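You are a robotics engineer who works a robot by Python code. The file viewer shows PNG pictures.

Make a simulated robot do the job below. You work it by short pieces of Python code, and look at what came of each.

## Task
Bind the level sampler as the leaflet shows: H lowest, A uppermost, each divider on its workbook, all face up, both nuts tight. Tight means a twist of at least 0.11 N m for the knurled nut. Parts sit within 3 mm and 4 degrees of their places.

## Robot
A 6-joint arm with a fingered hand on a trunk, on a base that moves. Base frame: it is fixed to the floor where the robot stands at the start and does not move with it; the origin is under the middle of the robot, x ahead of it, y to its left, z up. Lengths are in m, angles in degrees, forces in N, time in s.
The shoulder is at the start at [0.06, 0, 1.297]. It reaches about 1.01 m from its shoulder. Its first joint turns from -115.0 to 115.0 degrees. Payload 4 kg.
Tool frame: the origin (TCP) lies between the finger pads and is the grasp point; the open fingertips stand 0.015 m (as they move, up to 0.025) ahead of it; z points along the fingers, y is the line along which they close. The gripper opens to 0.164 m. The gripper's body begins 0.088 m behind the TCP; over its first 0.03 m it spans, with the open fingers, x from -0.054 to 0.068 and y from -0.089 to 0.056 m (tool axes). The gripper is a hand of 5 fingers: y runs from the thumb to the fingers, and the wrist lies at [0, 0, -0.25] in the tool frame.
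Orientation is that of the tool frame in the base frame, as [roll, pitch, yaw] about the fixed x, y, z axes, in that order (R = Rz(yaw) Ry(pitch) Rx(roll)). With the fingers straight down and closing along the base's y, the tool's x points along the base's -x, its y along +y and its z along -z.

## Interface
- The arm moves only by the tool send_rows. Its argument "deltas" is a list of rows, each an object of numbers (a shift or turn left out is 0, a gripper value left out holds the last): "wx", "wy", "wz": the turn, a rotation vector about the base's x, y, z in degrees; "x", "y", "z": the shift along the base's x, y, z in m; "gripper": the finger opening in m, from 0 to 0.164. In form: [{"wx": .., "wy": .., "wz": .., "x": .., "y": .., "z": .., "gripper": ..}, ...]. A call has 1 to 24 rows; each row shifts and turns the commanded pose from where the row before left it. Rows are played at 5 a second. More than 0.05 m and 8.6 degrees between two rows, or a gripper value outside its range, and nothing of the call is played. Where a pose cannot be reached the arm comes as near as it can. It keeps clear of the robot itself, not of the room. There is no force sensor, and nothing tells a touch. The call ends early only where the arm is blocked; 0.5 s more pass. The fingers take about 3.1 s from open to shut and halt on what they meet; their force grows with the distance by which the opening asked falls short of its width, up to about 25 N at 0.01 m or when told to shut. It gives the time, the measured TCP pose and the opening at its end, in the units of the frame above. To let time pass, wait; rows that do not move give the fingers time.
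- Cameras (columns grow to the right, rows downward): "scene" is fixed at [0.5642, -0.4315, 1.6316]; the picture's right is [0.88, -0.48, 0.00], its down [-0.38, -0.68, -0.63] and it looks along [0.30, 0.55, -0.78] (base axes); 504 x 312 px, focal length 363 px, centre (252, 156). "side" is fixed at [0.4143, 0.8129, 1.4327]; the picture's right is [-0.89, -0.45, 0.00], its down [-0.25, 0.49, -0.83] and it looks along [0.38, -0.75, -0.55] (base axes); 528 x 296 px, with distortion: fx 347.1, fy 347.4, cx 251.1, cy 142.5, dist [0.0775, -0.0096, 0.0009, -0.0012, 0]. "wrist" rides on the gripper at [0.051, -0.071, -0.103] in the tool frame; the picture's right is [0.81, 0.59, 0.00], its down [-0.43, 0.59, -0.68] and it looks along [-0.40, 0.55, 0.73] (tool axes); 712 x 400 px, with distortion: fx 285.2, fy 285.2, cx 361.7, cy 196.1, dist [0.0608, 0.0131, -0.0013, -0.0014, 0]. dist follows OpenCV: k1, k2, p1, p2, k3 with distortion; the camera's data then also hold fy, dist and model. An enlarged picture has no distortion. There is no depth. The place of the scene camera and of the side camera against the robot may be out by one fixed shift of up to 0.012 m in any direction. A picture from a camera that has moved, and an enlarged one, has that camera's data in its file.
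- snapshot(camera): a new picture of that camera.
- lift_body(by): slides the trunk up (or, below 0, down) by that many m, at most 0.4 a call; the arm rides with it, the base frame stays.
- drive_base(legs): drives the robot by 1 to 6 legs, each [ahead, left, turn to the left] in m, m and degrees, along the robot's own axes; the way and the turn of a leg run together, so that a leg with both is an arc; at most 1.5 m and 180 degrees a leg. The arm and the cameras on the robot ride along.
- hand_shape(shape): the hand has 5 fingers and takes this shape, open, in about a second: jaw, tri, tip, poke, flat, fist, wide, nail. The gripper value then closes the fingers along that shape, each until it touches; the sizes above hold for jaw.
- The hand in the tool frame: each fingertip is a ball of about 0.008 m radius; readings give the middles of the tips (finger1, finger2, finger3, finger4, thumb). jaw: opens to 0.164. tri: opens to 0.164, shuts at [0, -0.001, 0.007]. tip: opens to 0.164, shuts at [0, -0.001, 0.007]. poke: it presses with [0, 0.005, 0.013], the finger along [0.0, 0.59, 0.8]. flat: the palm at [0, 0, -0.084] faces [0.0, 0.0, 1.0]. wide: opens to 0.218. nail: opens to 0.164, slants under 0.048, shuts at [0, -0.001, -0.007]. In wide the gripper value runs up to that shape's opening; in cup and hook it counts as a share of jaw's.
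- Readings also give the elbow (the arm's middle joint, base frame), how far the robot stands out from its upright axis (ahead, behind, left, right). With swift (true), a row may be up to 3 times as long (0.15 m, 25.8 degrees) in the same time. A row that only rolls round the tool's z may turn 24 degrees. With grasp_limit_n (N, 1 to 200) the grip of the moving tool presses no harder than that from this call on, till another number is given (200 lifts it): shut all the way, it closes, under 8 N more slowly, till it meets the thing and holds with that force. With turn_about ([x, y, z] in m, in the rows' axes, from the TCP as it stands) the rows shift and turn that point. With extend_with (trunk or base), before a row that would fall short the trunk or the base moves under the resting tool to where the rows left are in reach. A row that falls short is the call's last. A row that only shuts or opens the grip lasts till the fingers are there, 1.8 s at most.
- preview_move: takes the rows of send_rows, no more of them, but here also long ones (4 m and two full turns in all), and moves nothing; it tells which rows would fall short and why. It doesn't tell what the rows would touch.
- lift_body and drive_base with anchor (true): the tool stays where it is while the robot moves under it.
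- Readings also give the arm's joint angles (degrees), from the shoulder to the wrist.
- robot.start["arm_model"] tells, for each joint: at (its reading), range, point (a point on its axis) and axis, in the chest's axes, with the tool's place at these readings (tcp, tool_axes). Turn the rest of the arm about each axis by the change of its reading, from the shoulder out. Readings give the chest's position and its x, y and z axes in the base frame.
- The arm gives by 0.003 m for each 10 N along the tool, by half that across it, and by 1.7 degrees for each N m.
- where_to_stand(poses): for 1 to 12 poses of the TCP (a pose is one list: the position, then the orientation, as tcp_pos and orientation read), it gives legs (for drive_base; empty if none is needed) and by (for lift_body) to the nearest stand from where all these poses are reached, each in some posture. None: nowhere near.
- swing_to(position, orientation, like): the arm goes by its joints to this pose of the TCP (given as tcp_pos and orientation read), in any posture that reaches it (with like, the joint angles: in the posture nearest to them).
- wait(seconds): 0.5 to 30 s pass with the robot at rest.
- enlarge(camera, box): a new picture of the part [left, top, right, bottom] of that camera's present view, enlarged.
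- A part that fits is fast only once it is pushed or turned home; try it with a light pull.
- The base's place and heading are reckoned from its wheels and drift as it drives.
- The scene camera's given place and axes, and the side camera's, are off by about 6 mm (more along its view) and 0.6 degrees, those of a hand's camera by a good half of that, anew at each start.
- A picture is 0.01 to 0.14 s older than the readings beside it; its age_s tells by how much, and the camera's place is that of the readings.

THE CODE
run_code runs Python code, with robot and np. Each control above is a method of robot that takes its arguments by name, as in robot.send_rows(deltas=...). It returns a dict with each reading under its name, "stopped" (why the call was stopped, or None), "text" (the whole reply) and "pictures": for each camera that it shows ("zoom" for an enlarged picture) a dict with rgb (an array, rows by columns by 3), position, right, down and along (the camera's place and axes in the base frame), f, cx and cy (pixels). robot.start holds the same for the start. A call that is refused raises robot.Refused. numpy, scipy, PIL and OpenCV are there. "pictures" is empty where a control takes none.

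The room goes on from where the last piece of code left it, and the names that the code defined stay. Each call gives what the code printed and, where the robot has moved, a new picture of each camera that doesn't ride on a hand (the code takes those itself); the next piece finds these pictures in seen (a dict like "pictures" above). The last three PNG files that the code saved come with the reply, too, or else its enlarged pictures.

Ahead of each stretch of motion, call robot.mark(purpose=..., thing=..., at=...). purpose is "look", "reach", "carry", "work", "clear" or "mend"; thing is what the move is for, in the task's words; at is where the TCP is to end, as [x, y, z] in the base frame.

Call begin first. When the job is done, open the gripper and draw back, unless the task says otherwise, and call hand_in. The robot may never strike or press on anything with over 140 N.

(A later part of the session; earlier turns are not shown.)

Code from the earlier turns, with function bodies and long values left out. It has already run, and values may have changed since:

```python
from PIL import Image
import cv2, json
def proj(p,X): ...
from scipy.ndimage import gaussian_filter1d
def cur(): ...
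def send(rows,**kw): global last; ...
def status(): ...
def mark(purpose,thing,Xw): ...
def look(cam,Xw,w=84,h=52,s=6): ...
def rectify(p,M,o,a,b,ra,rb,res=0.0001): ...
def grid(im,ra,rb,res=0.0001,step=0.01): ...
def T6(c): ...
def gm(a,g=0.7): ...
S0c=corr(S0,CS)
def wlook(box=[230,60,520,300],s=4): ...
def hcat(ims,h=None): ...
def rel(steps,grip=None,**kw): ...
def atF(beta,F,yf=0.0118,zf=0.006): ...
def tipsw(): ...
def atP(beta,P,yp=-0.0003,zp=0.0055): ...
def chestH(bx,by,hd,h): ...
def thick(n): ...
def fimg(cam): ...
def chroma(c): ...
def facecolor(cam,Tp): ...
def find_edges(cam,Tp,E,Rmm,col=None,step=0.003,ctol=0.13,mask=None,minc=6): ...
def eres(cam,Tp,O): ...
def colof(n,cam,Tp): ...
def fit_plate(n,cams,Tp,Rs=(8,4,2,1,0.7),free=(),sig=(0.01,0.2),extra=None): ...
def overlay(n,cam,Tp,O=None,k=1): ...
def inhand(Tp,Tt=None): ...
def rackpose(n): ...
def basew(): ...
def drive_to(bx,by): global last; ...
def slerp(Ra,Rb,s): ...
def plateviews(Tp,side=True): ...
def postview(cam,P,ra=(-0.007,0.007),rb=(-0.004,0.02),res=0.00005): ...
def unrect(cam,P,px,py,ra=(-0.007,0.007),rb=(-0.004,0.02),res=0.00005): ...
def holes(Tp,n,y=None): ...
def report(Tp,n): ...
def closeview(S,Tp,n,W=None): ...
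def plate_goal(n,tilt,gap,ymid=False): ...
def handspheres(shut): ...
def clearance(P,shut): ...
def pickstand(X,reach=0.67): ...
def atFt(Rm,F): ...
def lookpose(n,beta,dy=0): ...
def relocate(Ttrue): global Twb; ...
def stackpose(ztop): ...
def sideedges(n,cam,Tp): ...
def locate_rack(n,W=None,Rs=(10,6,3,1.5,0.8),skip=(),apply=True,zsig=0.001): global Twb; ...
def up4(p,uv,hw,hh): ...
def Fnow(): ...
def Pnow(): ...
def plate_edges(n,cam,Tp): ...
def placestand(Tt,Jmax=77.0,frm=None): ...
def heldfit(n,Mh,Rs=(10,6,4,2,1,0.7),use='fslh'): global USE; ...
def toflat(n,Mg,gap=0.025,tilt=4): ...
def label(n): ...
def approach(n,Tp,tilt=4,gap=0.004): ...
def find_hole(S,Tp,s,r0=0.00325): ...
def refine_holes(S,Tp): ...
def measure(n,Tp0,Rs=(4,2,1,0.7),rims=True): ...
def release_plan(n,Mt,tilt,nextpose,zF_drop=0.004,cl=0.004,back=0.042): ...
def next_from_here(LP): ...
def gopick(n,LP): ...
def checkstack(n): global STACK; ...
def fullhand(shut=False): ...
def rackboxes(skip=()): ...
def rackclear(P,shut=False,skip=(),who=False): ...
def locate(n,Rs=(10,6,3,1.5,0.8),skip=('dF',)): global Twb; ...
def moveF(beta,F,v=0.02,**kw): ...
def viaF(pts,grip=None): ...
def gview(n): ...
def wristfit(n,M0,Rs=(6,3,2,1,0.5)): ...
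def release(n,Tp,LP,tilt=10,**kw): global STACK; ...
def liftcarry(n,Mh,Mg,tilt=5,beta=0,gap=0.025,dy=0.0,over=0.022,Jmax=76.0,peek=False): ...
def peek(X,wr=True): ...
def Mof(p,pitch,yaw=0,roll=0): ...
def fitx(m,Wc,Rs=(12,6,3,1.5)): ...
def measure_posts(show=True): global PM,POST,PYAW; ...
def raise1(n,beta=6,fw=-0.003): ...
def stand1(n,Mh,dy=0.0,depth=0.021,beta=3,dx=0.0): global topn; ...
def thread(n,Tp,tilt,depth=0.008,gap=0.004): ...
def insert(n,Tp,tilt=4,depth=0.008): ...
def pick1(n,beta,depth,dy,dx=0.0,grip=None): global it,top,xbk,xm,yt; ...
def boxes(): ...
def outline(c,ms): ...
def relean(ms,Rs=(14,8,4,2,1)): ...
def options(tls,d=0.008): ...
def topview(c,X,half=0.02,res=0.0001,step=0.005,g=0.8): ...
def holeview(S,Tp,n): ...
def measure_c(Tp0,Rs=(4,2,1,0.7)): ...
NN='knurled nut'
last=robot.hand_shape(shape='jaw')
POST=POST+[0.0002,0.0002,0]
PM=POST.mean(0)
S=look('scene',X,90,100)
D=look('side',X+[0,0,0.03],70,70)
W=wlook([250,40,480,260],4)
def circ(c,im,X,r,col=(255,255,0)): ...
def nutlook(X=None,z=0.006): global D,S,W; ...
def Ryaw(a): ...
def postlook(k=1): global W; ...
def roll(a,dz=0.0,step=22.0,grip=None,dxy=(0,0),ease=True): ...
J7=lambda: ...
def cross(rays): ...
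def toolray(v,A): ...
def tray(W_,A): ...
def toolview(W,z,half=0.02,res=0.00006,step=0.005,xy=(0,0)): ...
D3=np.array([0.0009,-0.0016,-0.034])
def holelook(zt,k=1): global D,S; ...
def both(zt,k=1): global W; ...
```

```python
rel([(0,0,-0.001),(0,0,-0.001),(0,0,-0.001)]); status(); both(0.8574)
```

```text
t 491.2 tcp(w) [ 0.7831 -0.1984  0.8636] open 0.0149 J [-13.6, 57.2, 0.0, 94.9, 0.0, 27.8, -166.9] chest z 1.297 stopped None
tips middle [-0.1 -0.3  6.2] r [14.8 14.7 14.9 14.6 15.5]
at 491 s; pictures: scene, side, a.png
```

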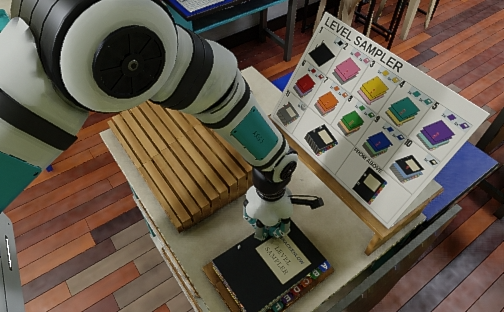

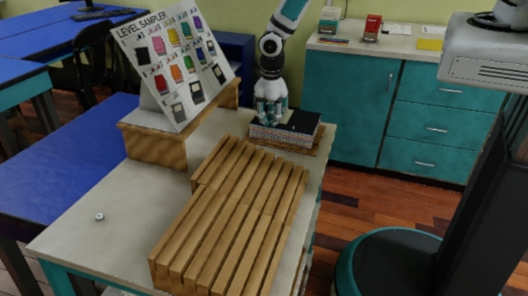

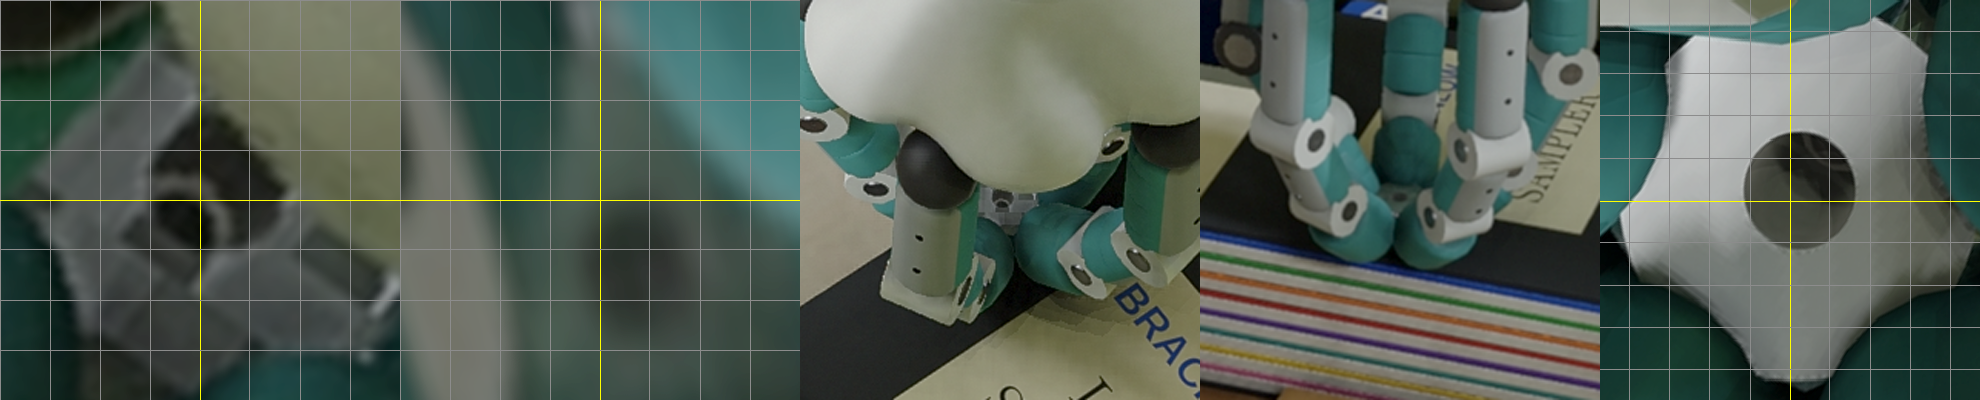

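```python
mark('work',NN,[*POST[1,:2],0.860])
send(roll(J7()-166,dz=-0.0003,step=20)); status(); both(0.858)
```

```text
t 495.3 tcp(w) [ 0.783  -0.1985  0.8631] open 0.0151 J [-13.6, 57.1, 0.0, 95.4, 0.2, 27.0, 165.4] chest z 1.2969 stopped None
tips middle [ 0.2 -0.6  6.2] r [14.8 14.7 13.9 14.2 15.5]
at 495 s; pictures: scene, side, a.png
```

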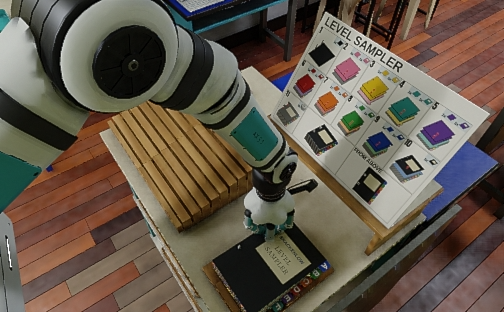

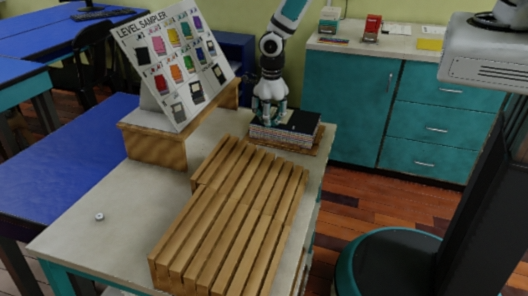

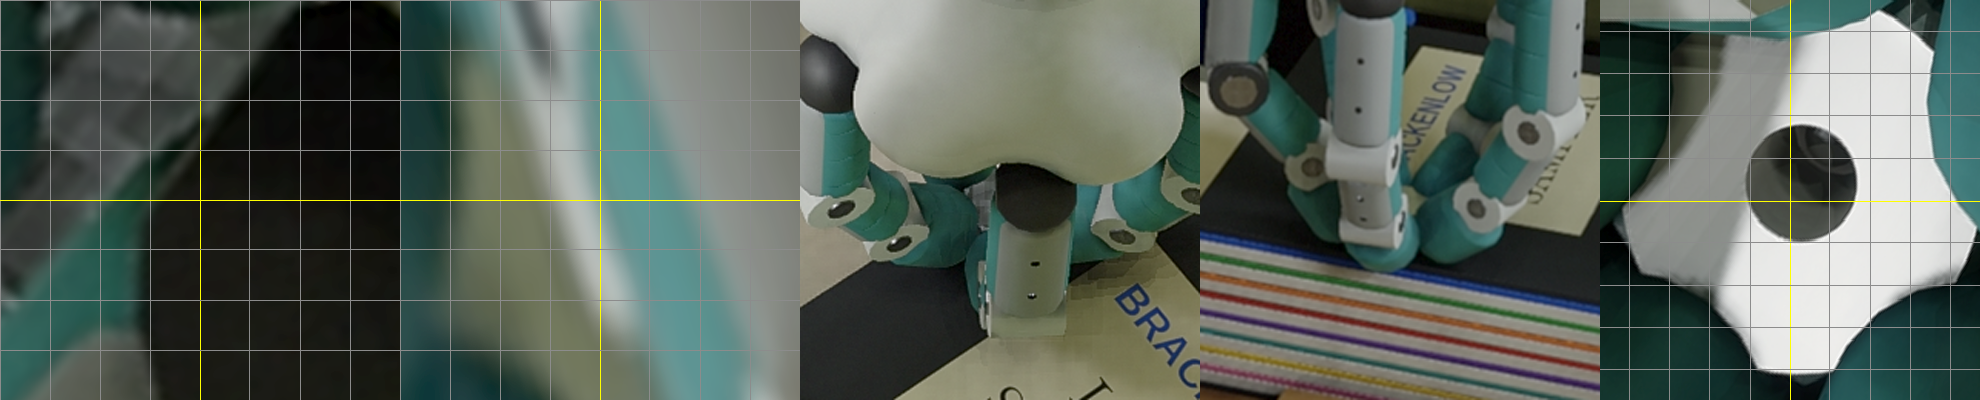

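```python
send([dict(gripper=0.031)]+roll(J7()+166.5,step=23)); status(); both(0.858)
Image.fromarray(gm(W['rgb'],0.8)).save('b.png')
```

```text
t 499.9 tcp(w) [ 0.7838 -0.1971  0.8614] open 0.0317 J [-13.6, 57.5, 0.0, 94.9, 0.1, 27.5, -166.5] chest z 1.2968 stopped None
tips middle [-0.2 -0.2  6.7] r [22.7 23.6 23.9 24.4 23.7]
at 500 s; pictures: scene, side, a.png, b.png
```

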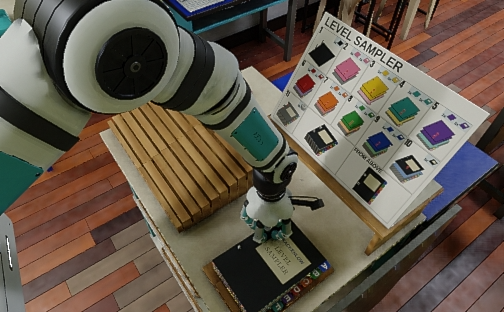

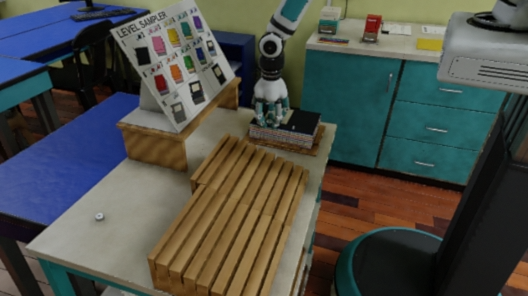

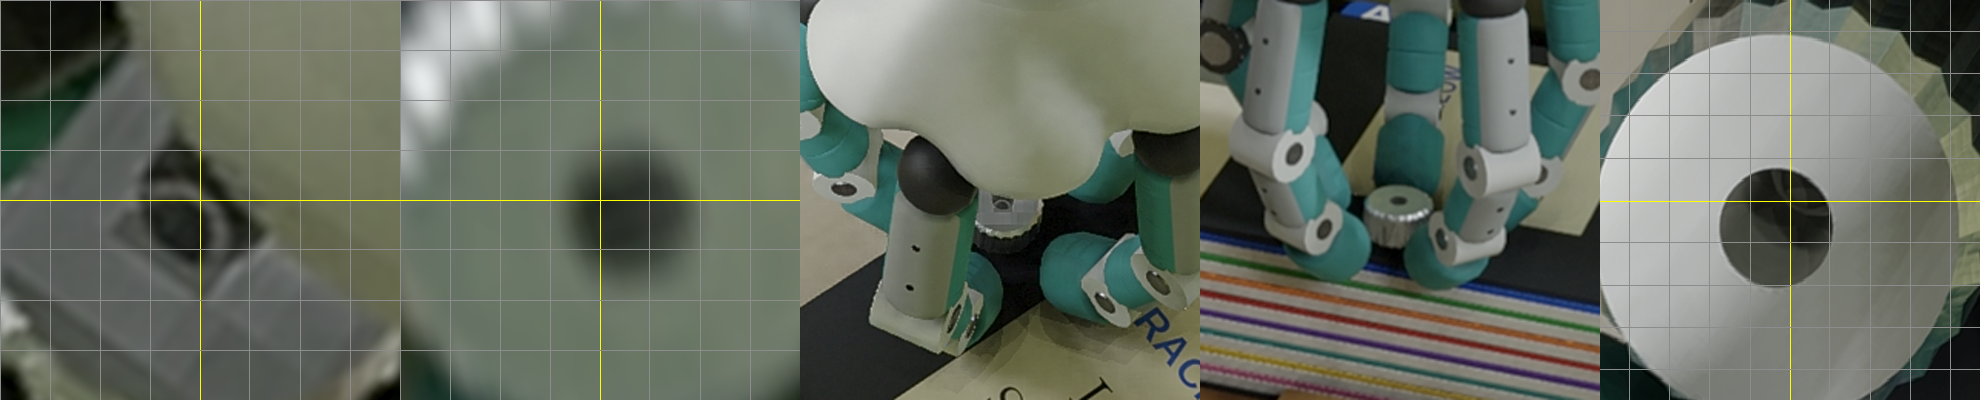

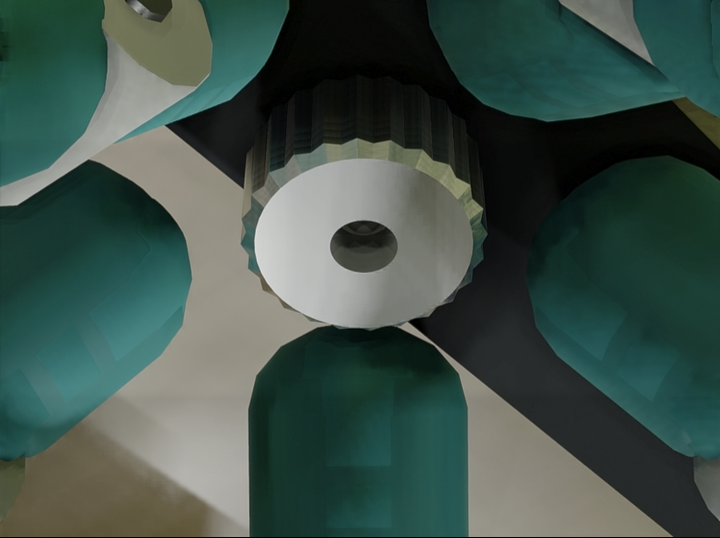

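```python
def sideview(k,D=None,res=0.00005):
    """upright plane through the post, facing the side camera"""
    X=np.array([*POST[k,:2],0.85]); D=D or look('side',X,84,52); d_=X-D['position']; h=np.array([d_[1],-d_[0],0]); h/=np.linalg.norm(h)
    ra=(-0.016,0.016); rb=(-0.016,0.016)
    return grid(gm(rectify(D,np.eye(4),X,h,[0,0,-1],ra,rb,res),0.55),ra,rb,res,0.002)
Image.fromarray(np.hstack([sideview(1),sideview(0)])).save('a.png')
```

```text
at 500 s; pictures: a.png
```

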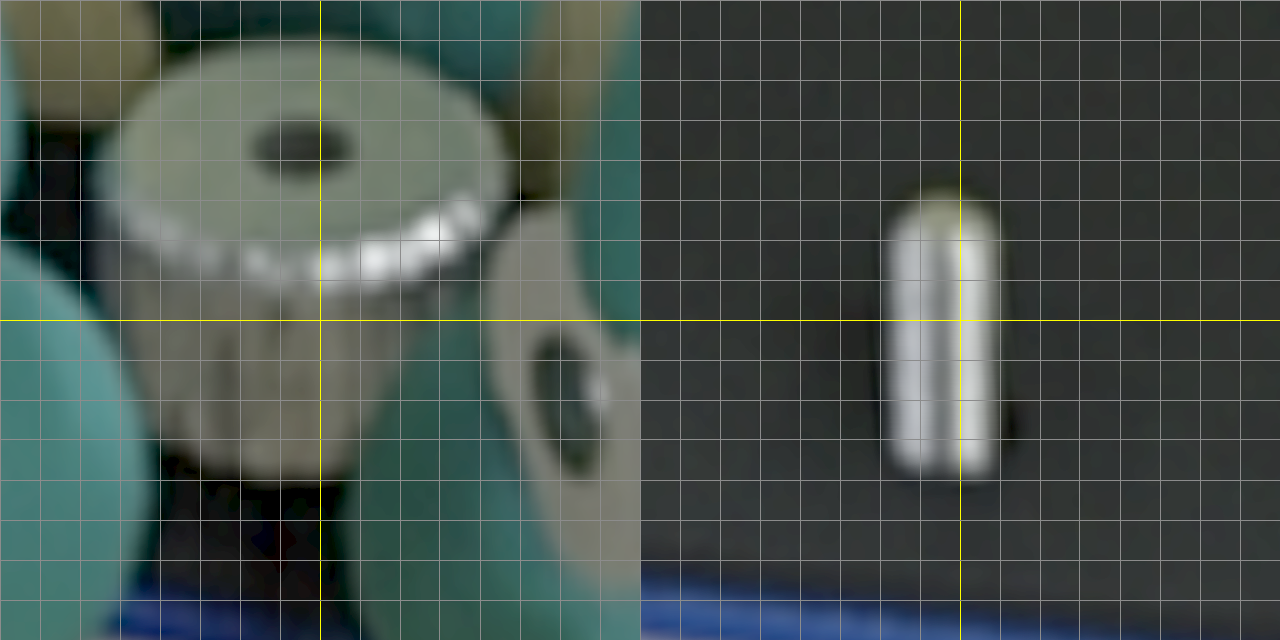

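```python
def nutz(k):
    X=np.array([*POST[k,:2],0.85]); D=look('side',X,84,52); d_=X-D['position']; h=np.array([d_[1],-d_[0],0]); h/=np.linalg.norm(h); res=0.00005; ra=(-0.016,0.016)
    g=np.log(rectify(D,np.eye(4),X,h,[0,0,-1],ra,ra,res).astype(np.float32).mean(2)+10)
    u=np.arange(-100,101)*res; U,V=np.meshgrid(u,u); r=np.hypot(U,V/0.585); a=(r<0.0024)*1.0; b=((r>0.0033)&(r<0.0048))*1.0
    R=cv2.filter2D(g,-1,(b/b.sum()-a/a.sum()).astype(np.float32)); R[:100]=R[300:]=R[:,:260]=R[:,350:]=-9; j,i=np.unravel_index(R.argmax(),R.shape)
    return round(0.85-(ra[0]+j*res),5),round((ra[0]+i*res)*1000,1),round(float(R.max()),2),D
def twist():
    t=np.array(last['fingertips']); a=(np.degrees(np.arctan2(t[:,1],t[:,0]))-np.array([-18,54,126,198,270])+180)%360-180; return a.mean().round(1),(np.hypot(t[:,0],t[:,1]).mean()*1000).round(1),(t.mean(0)*1000).round(1)
JC=-166.5; SHOTS=[]
def stroke(k,a=333,dz=0.0,force=12,back=True):
    send([dict(gripper=0.0)]+roll(-a,dz=dz,step=22),grasp_limit_n=force); print('end of stroke: J7',J7(),'of',JC+a,'z',cur()[2,3].round(4),twist(),last['stopped'])
    if back:
        send([dict(gripper=0.031)]+roll(a,step=23)); z=nutz(k); SHOTS.append(sideview(k,z[3],0.0001)); print('back: J7',J7(),'z',cur()[2,3].round(4),'nut top',z[:3],'t',last['time_s'])
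print(nutz(1)[:3])
for i in range(2): stroke(1,dz=-0.0003)
Image.fromarray(np.hstack(SHOTS)).save('a.png')
```

```text
(np.float64(0.8585), np.float64(-0.9), 0.93)
end of stroke: J7 167.0 of 166.5 z 0.8611 (np.float64(1.3), np.float64(14.8), array([-0.5, -0.3,  6.3])) None
back: J7 -165.9 z 0.8627 nut top (np.float64(0.85775), np.float64(-0.7), 0.93) t 509.5
end of stroke: J7 167.1 of 166.5 z 0.8615 (np.float64(2.3), np.float64(12.7), array([-0.4, -0.6,  5.8])) None
back: J7 -166.5 z 0.8624 nut top (np.float64(0.85715), np.float64(-0.8), 0.89) t 519.1
at 519 s; pictures: scene, side, a.png
```

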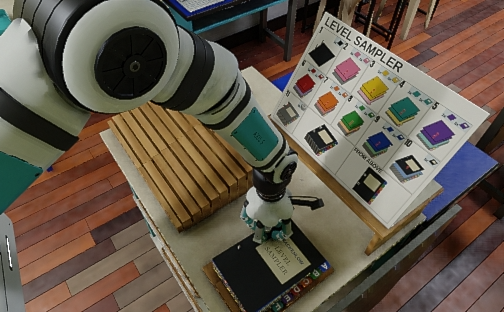

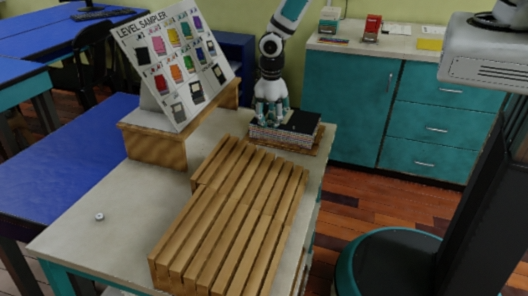

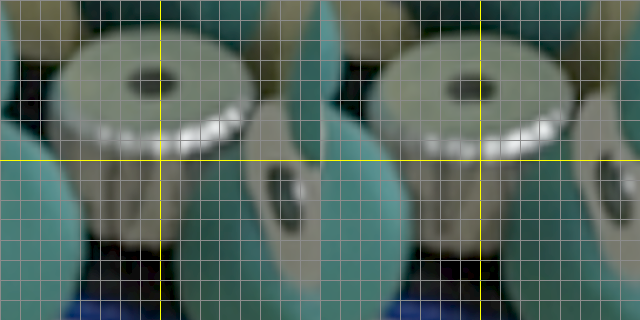

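```python
W=wlook([300,120,420,230],6); D=look('side',[*POST[1,:2],0.85],84,52); S=look('scene',[*POST[1,:2],0.85],84,52)
uv=proj(D,np.array([*POST[1,:2],0.85])).astype(int); a=gm(D['rgb'],0.45)[uv[1]-60:uv[1]+60,uv[0]-60:uv[0]+60]
uv=proj(S,np.array([*POST[1,:2],0.85])).astype(int); b=gm(S['rgb'],0.45)[uv[1]-60:uv[1]+60,uv[0]-60:uv[0]+60]
Image.fromarray(hcat([gm(W['rgb'],0.45),a,b],620)).save('a.png'); print(np.array(last['fingertips']))
```

```text
[[ 0.0219 -0.0067  0.0059]
 [ 0.0132  0.0191  0.0056]
 [-0.0144  0.0175  0.0057]
 [-0.0212 -0.0067  0.0078]
 [-0.0002 -0.0232  0.0057]]
at 519 s; pictures: a.png
```

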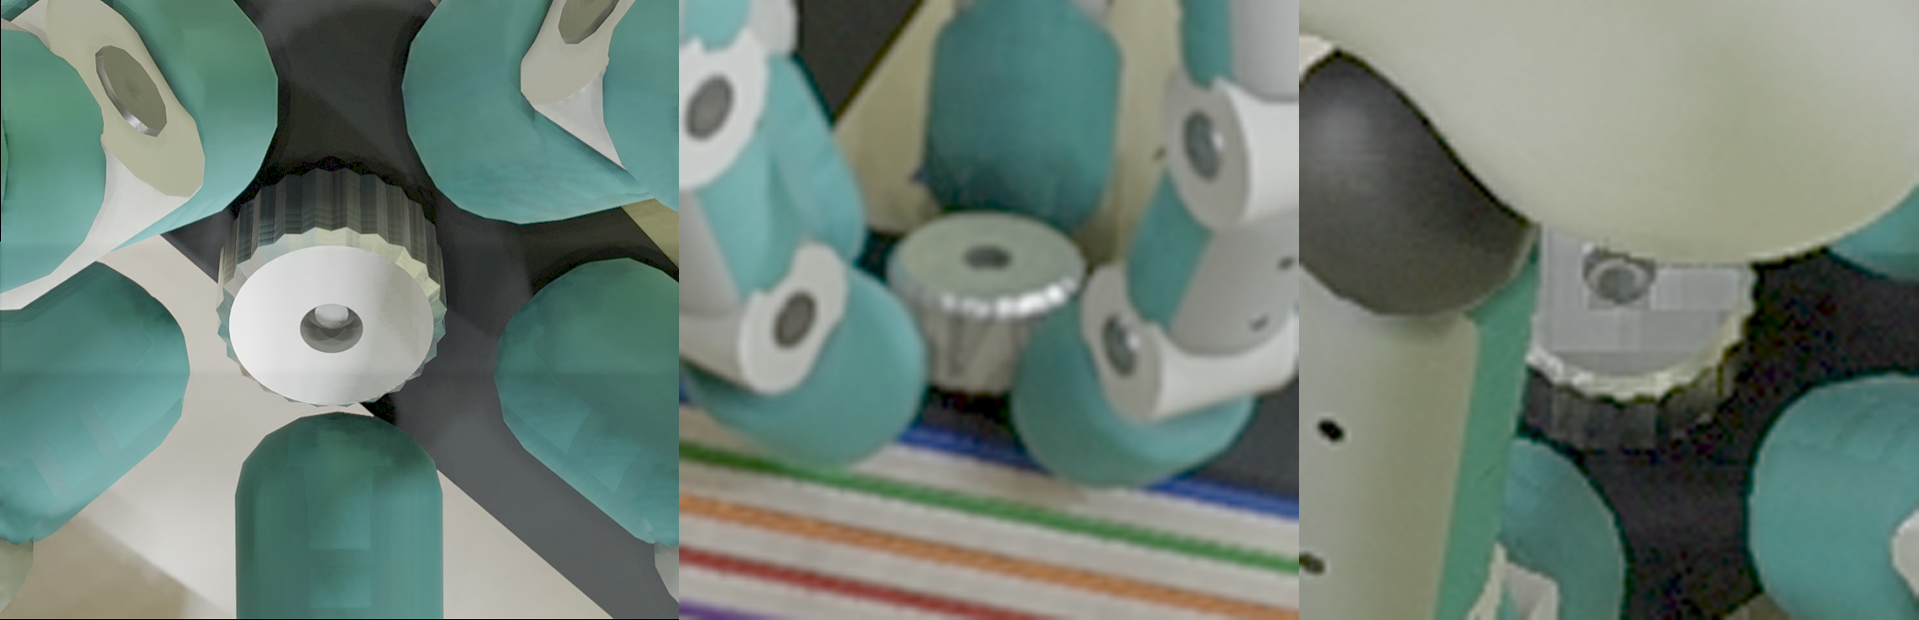

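```python
def knurl():
    W=wlook([300,140,420,230],6); return toolview(W,0.004,0.014,0.00005,1.0)
send([dict(gripper=0.0)],grasp_limit_n=12); k0=knurl(); print(J7(),twist(),last['opening'])
send(roll(-112,step=22)); k1=knurl(); print(J7(),twist(),last['opening'])
Image.fromarray(np.hstack([k0,k1])).save('a.png')
```

```text
-166.2 (np.float64(-1.1), np.float64(15.5), array([-0.2,  0.3,  6.7])) 0.0141
-54.4 (np.float64(-0.0), np.float64(15.2), array([-0. ,  0.4,  6.5])) 0.0149
at 522 s; pictures: scene, side, a.png
```

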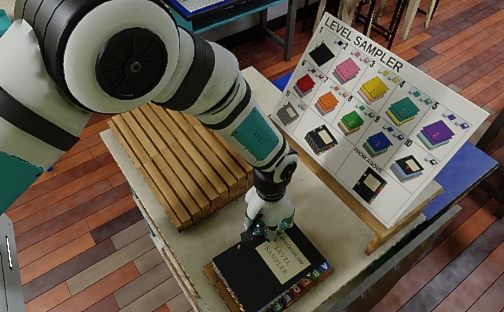

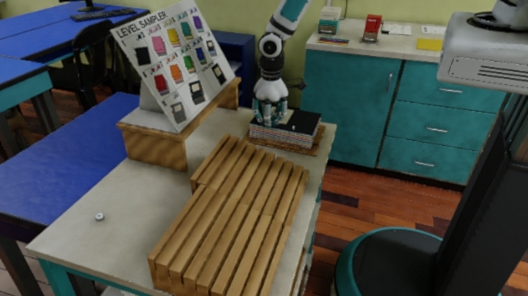

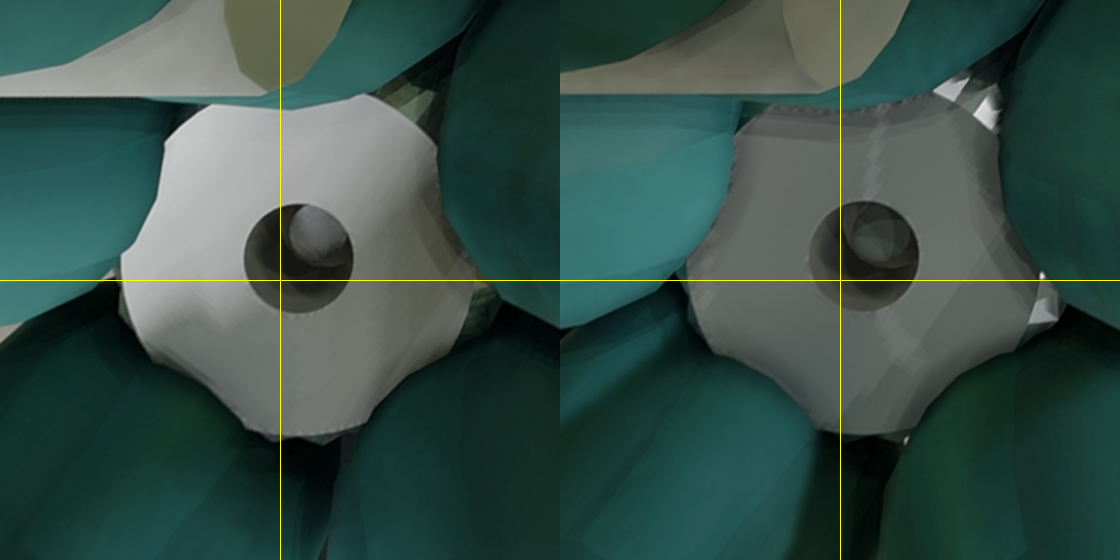

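```python
send(roll(-221,step=22)); k2=knurl(); print(J7(),twist(),last['opening'])
send([dict(gripper=0.031)]+roll(333,step=23)); z=nutz(1); print('back: J7',J7(),'z',cur()[2,3].round(4),'nut top',z[:3]); k3=knurl()
Image.fromarray(np.hstack([k2,k3,sideview(1,z[3])[:560]])).save('a.png')
```

```text
166.9 (np.float64(0.8), np.float64(14.8), array([-0. ,  0.4,  6.4])) 0.0146
back: J7 -166.4 z 0.8629 nut top (np.float64(0.8565), np.float64(-0.9), 0.82)
at 530 s; pictures: scene, side, a.png
```

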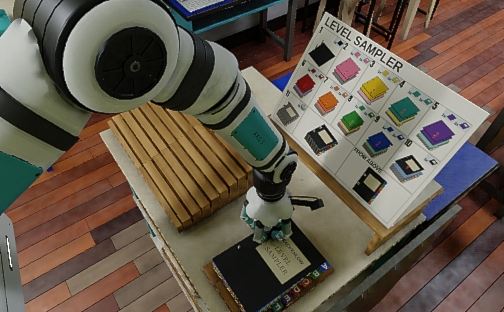

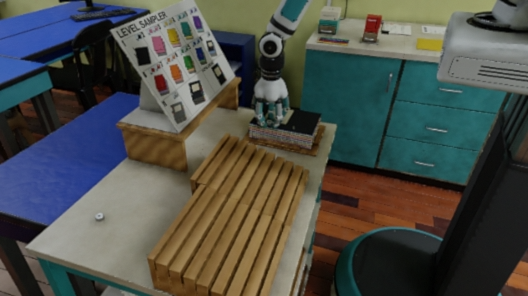

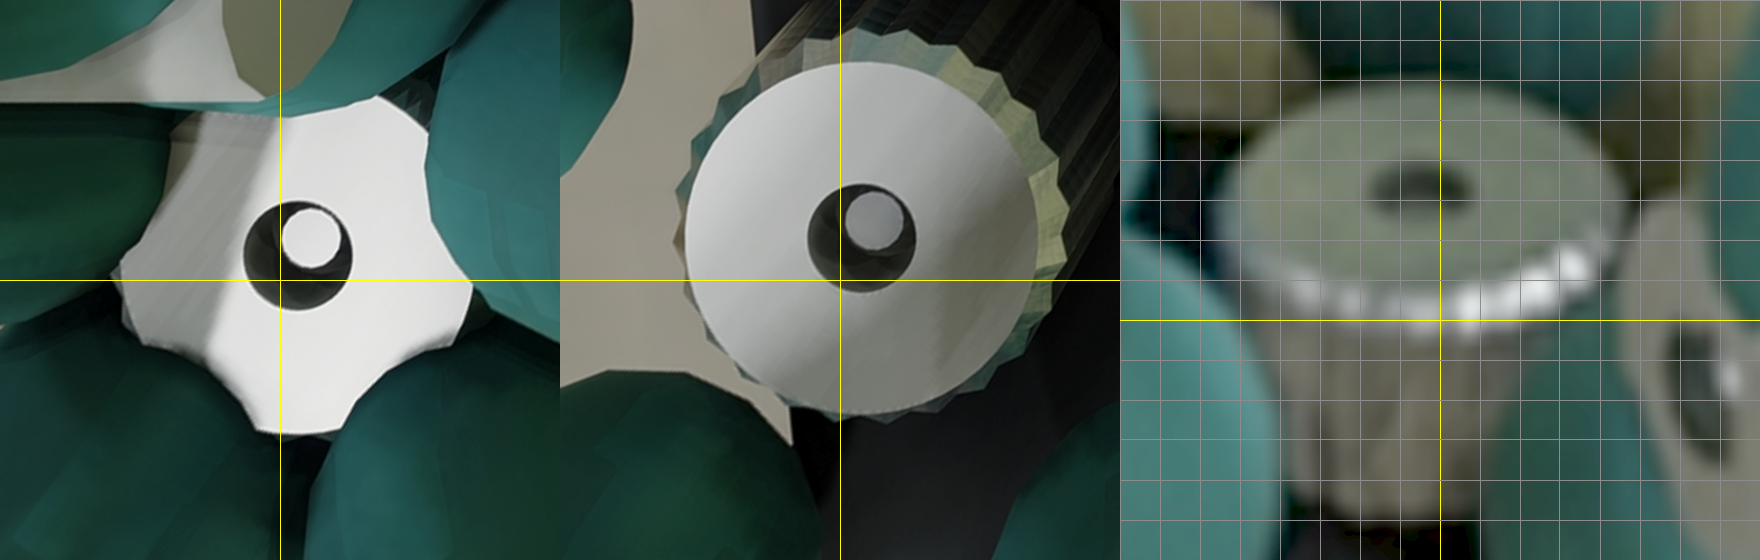

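```python
def knurl(z=0.004,half=0.012):
    W=wlook([300,140,420,230],6); return toolview(W,z,half,0.00005,1.0)
send([dict(z=-0.0015),dict(gripper=0.0)],grasp_limit_n=12); K=[knurl()]; print(J7(),twist(),last['opening'],cur()[2,3])
for a in (166,167):
    send(roll(-a,step=22)); K.append(knurl()); print(J7(),twist(),last['opening'],cur()[2,3])
Image.fromarray(np.hstack(K)).save('a.png')
```

```text
-166.3 (np.float64(1.6), np.float64(15.3), array([-0.2,  0. ,  6.2])) 0.0153 0.8618
-0.7 (np.float64(-15.9), np.float64(12.7), array([1.3, 0.2, 4.5])) 0.0142 0.8591
166.3 (np.float64(-43.2), np.float64(11.9), array([ 2.2, -0.7,  2.5])) 0.0133 0.8641
at 536 s; pictures: scene, side, a.png
```

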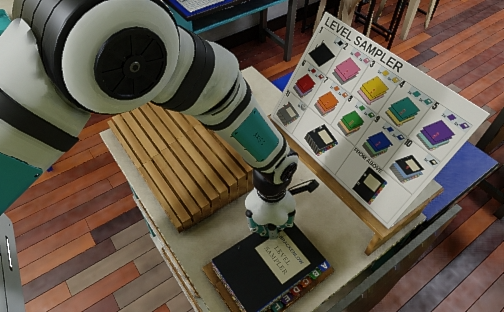

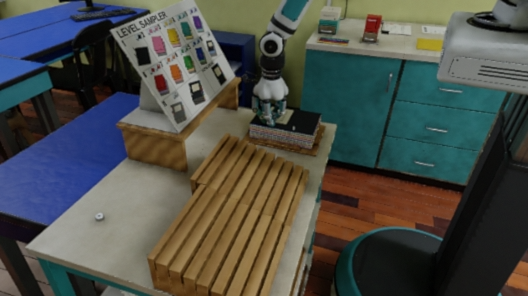

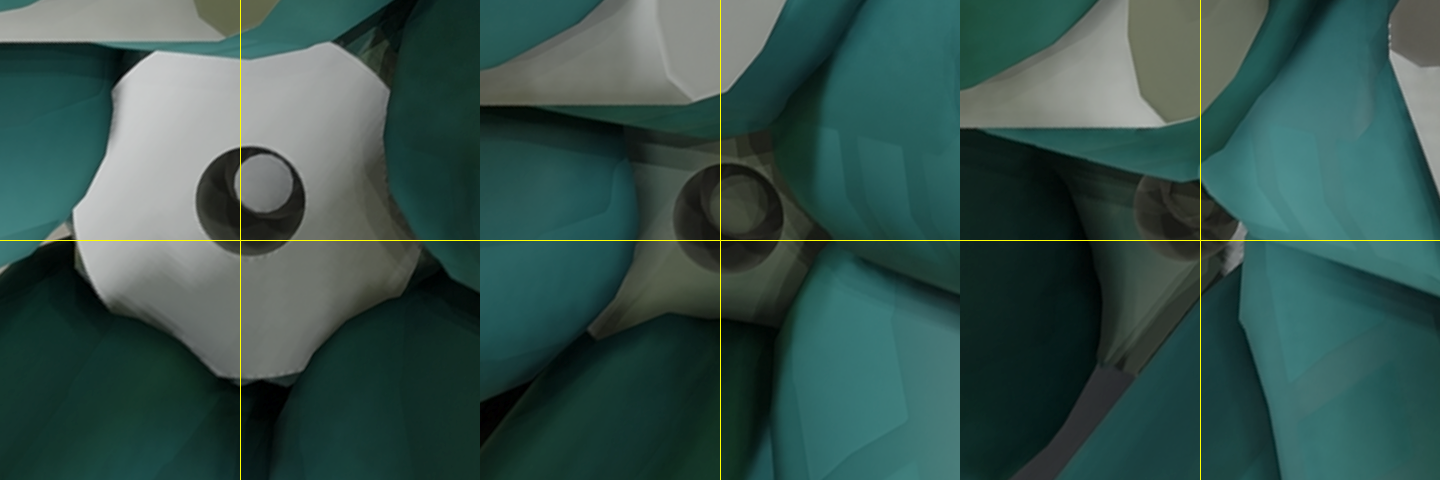

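```python
print(np.array(last['fingertips']))
mark('work',NN,[*POST[1,:2],0.860])
send([dict(gripper=0.031)]+roll(117,step=23)); print(J7(),twist(),last['opening'],cur()[:3,3]); z=nutz(1); print(z[:3]); k3=knurl(half=0.014)
S=look('scene',PM+[0,-0.05,-0.02],140,125)
Image.fromarray(np.hstack([k3,sideview(1,z[3])[:560],hcat([gm(S['rgb'],0.7)],560)])).save('a.png')
```

```text
[[ 0.0062 -0.0074  0.0024]
 [ 0.0117 -0.0013  0.0008]
 [ 0.0086  0.0079 -0.0004]
 [-0.0158  0.0066  0.0053]
 [ 0.0001 -0.0093  0.0044]]
48.8 (np.float64(-0.4), np.float64(23.5), array([-0.6, -0.2,  5.9])) 0.0319 [ 0.7833 -0.1985  0.8619]
(np.float64(0.8561), np.float64(0.1), 0.75)
at 539 s; pictures: scene, side, a.png
```

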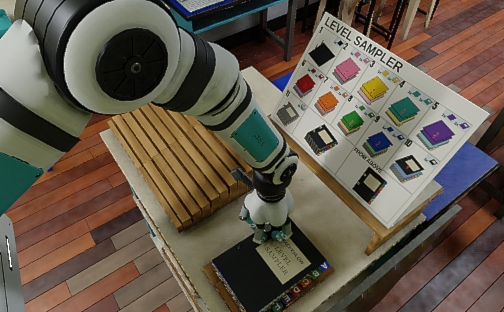

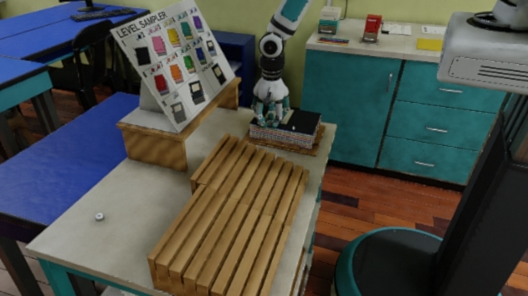

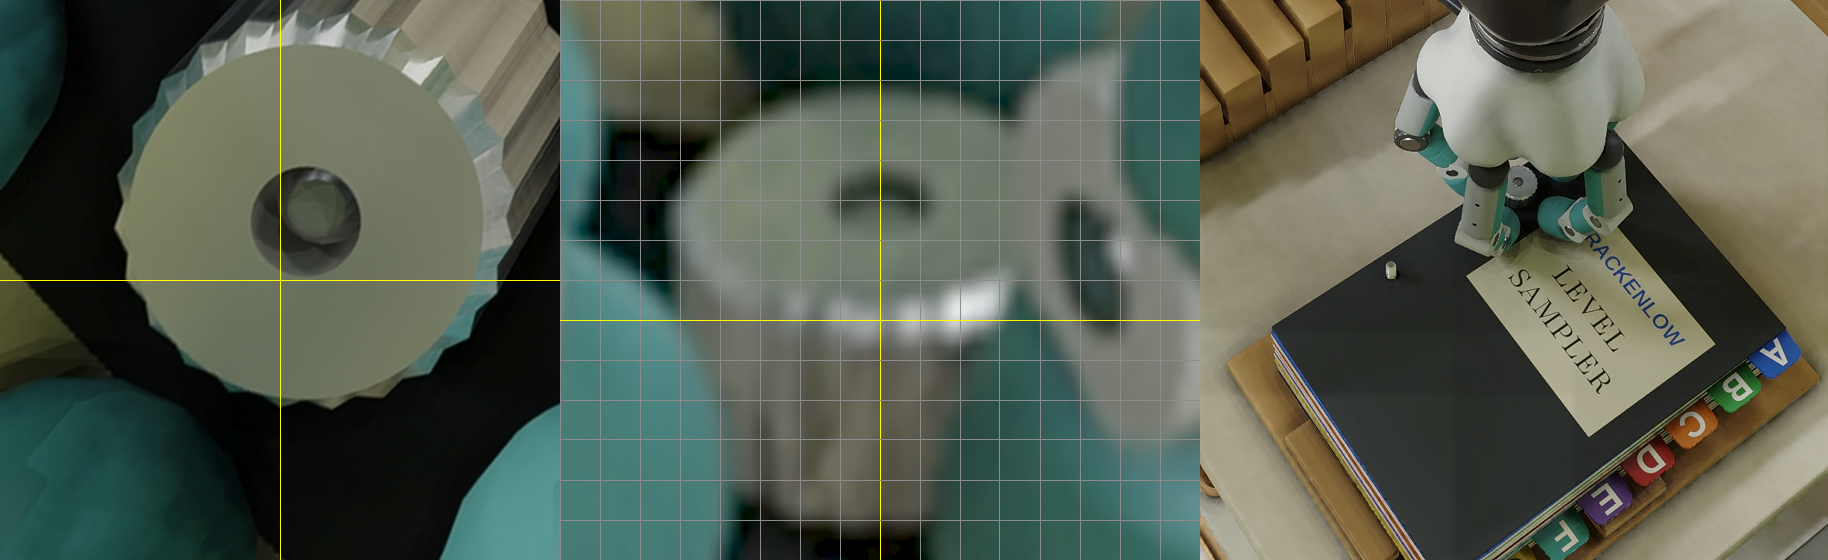

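```python
def wide(): return wlook([130,0,600,200],3)
Wa=wide()
d=cur()[:3,:3]@np.array([0.0003,-0.0012,0]); d[2]=-0.0027
rel([d]); send([dict(gripper=0.0),dict()],grasp_limit_n=200); print(J7(),twist(),last['opening'],cur()[:3,3]); K=[knurl()]; WL=[wide()]
for i in range(4):
    send([dict(wz=-6),dict(wz=-6)]); tw=twist(); print(J7(),tw,last['opening'],cur()[2,3].round(4)); K.append(knurl()); WL.append(wide())
    if tw[0]<-18: break
Image.fromarray(hcat(K,390)).save('a.png'); Image.fromarray(gm(WL[-1]['rgb'],0.8)).save('b.png')
```

```text
48.8 (np.float64(-2.9), np.float64(12.9), array([ 0.5, -0.3,  5.2])) 0.015 [ 0.7836 -0.1958  0.8611]
59.4 (np.float64(-10.7), np.float64(12.8), array([ 1.1, -0.7,  5.3])) 0.0149 0.8604
72.1 (np.float64(-15.6), np.float64(13.2), array([ 0.6, -0.8,  5.2])) 0.0147 0.8602
83.9 (np.float64(-19.2), np.float64(13.1), array([ 0.3, -1. ,  5.1])) 0.0147 0.8601
at 544 s; pictures: scene, side, a.png, b.png
```

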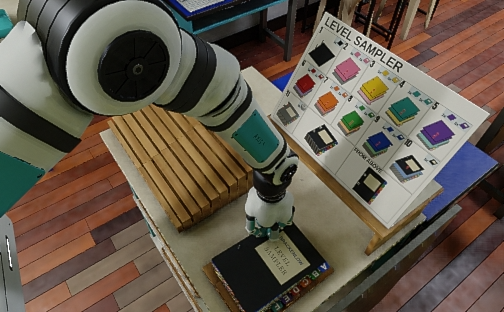

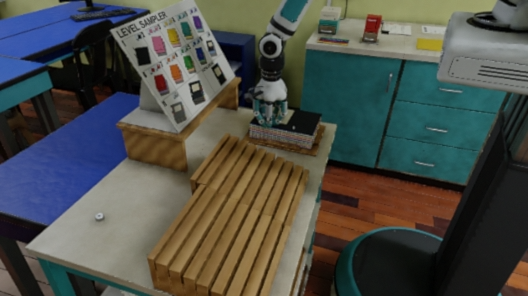

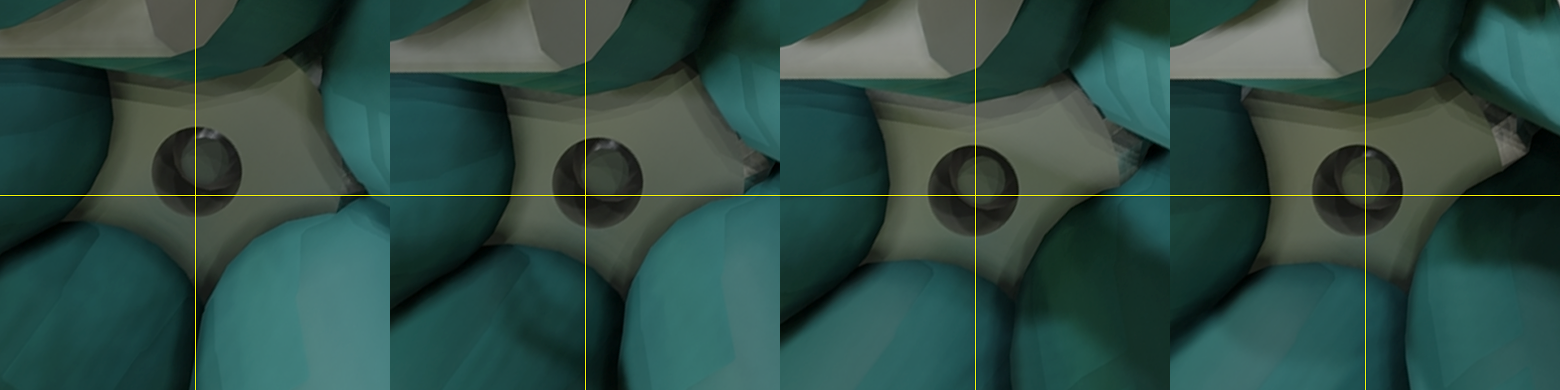

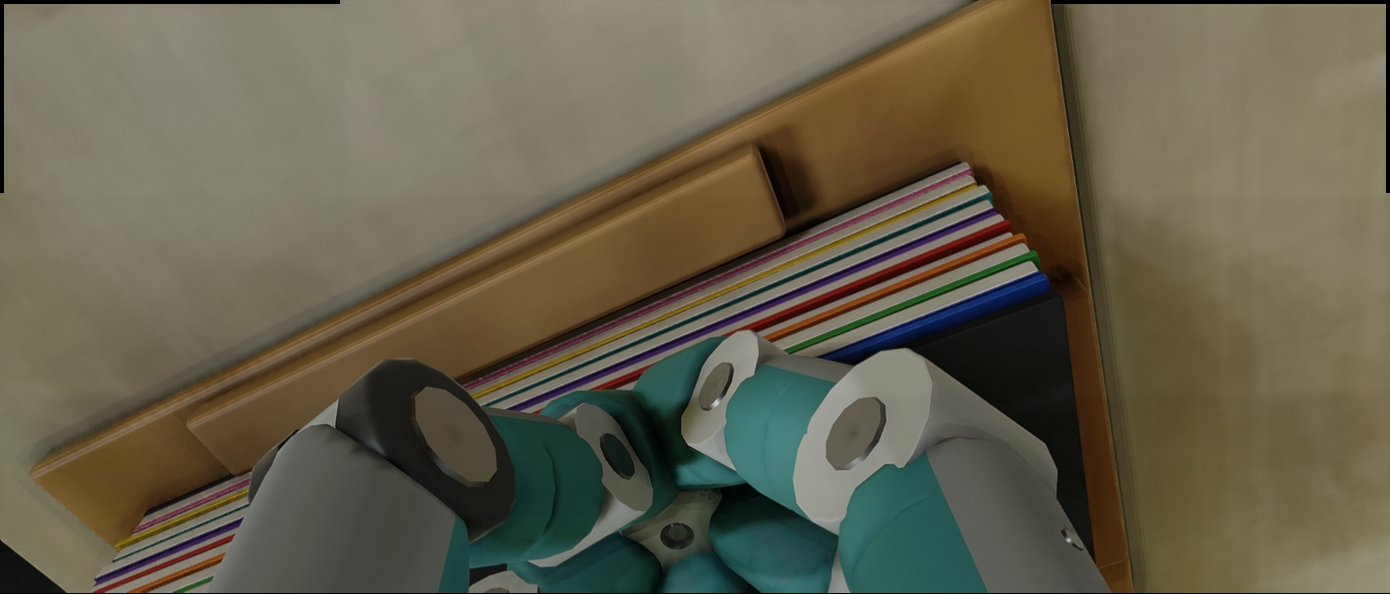

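```python
send([dict(wz=-6),dict(wz=-6)]); print(J7(),twist(),last['opening'],cur()[2,3].round(4)); W1=wide(); k1=knurl(); S1=look('scene',[*POST[1,:2],0.93],84,100); D1=look('side',[*POST[1,:2],0.93],84,100)
send([dict(gripper=0.031),dict()]); print(J7(),twist(),last['opening'],cur()[2,3].round(4)); W2=wide(); k2=knurl(half=0.014); S2=look('scene',[*POST[1,:2],0.93],84,100); D2=look('side',[*POST[1,:2],0.93],84,100); print(nutz(1)[:3])
Image.fromarray(np.vstack([gm(W1['rgb'],0.8),gm(W2['rgb'],0.8)])).save('a.png'); Image.fromarray(hcat([k1,k2],500)).save('b.png')
```

```text
96.9 (np.float64(34.0), np.float64(14.6), array([-4.6,  2.6, -3.7])) 0.0134 0.8571
97.8 (np.float64(2.0), np.float64(23.9), array([-0.2, -0.5,  6.3])) 0.0332 0.8606
(np.float64(0.85455), np.float64(0.2), 0.71)
at 547 s; pictures: scene, side, a.png, b.png
```

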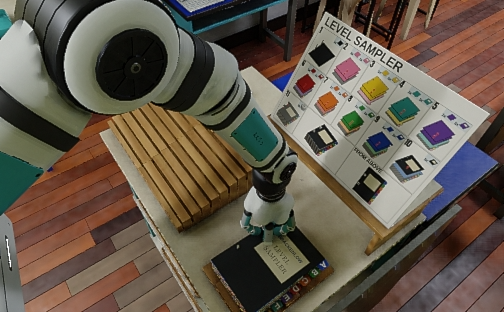

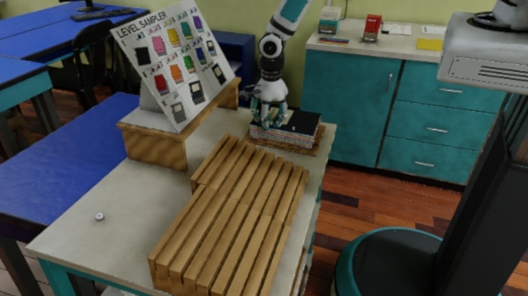

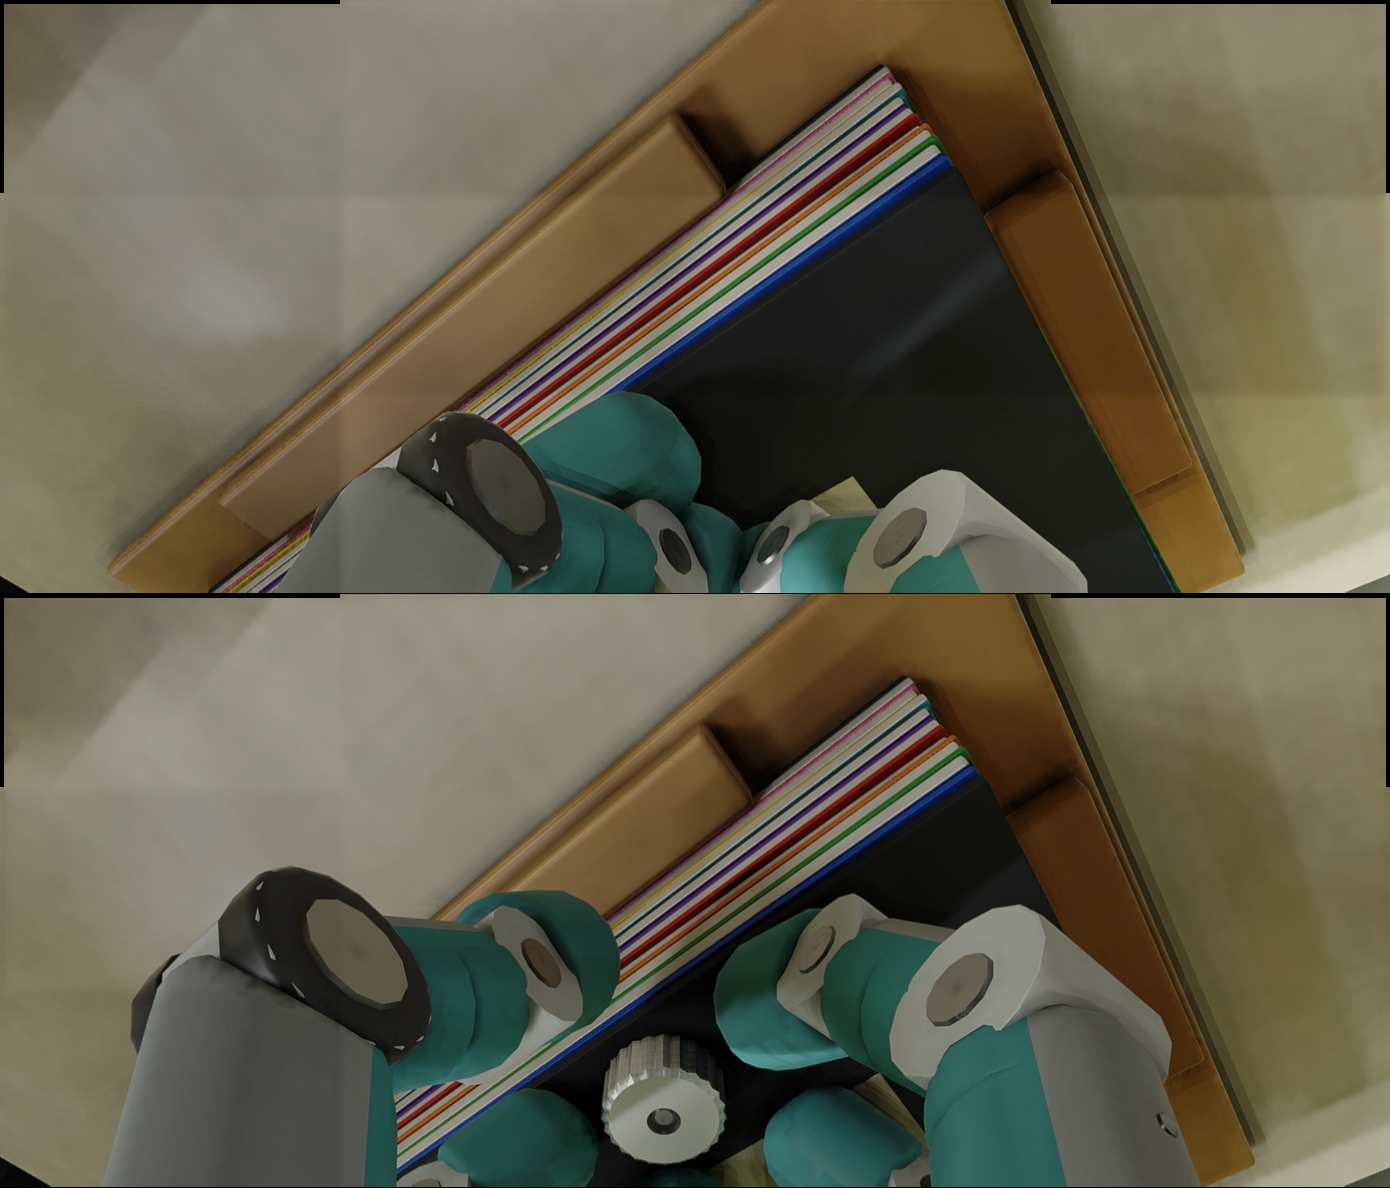

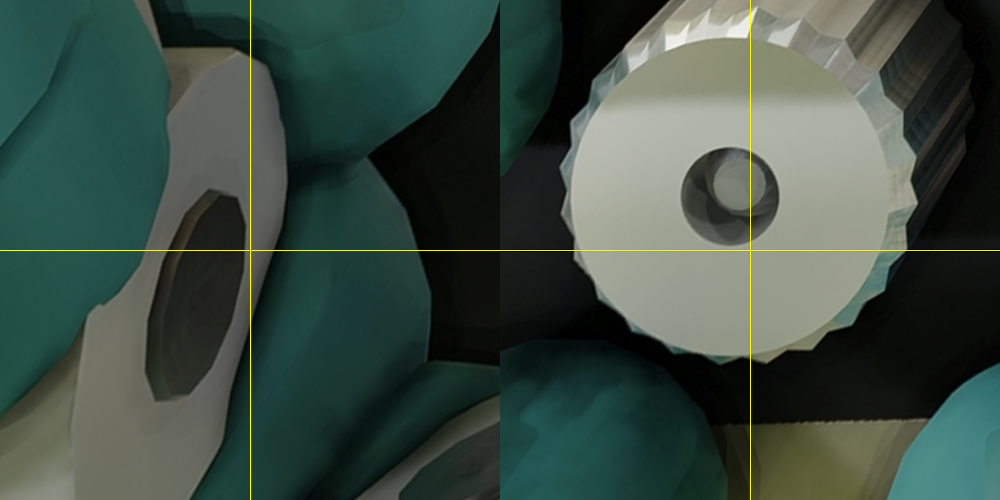

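```python
from scipy.ndimage import map_coordinates
def edgeline(W_,y0,z0,x0,x1,sgn,R=0.005,res=0.0001):
    """straight edge along x near (y0,z0): its direction in the tool frame"""
    im=rectify(W_,np.eye(4),[0,y0,z0],[1,0,0],[0,1,0],(x0,x1),(-R,R),res).astype(np.float32)
    g=gaussian_filter1d(gaussian_filter1d((im[...,0]-im[...,2])/(im.sum(2)+20),3,axis=1),1.5,axis=0,order=1)*sgn
    j=g[3:-3].argmax(0)+3; i=np.arange(g.shape[1]); a,b,c=g[j-1,i],g[j,i],g[j+1,i]; jj=j+0.5*(a-c)/np.minimum(a-2*b+c,-1e-9)
    ok=b>0.4*np.median(b)
    for th in (8,3,1.5,1.0): p=np.polyfit(i[ok],jj[ok],1); ok=(np.abs(np.polyval(p,i)-jj)<th)&(b>0.3*np.median(b))
    P=[np.array([x0+k*res,y0-R+np.polyval(p,k)*res,z0]) for k in (0,len(i)-1)]
    nrm=np.cross(tray(W_,P[0])[1],tray(W_,P[1])[1]); d=np.cross(nrm,[0,0,1]); return np.degrees(np.arctan2(d[1],d[0])),int(ok.sum()),len(i),im.astype(np.uint8)
PICS=[Wa]+WL+[W1,W2]; CMD=[49.5,49.5,61.5,73.5,85.5,97.5,97.5]; ims=[]
for W_,c in zip(PICS,CMD):
    a,k,N,im=edgeline(W_,-0.162,0.786,0.70,0.80,-1); ims.append(im); print(c,round(a,2),round((a+c)%180,3),k,N)
Image.fromarray(gm(np.vstack(ims),0.8)).save('a.png')
S=look('scene',PM+[0,-0.05,-0.02],140,125)
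r1=(0.60,0.885); r2=(0.14,0.37); a=gm(rectify(S,np.eye(4),[0,0,0.786],[1,0,0],[0,-1,0],r1,r2,0.0003),0.7); b=gm(rectify(S0c,np.eye(4),[0,0,0.786],[1,0,0],[0,-1,0],r1,r2,0.0003),0.7)
Image.fromarray(np.hstack([grid(a,r1,r2,0.0003,0.05),grid(b,r1,r2,0.0003,0.05)])).save('b.png')
```

```text
49.5 46.88 96.383 1001 1001
49.5 46.87 96.37 999 1001
61.5 35.35 96.848 995 1001
73.5 23.21 96.714 1001 1001
85.5 11.78 97.283 1001 1001
97.5 -0.98 96.517 1001 1001
97.5 -1.38 96.115 612 1001
at 547 s; pictures: a.png, b.png
```

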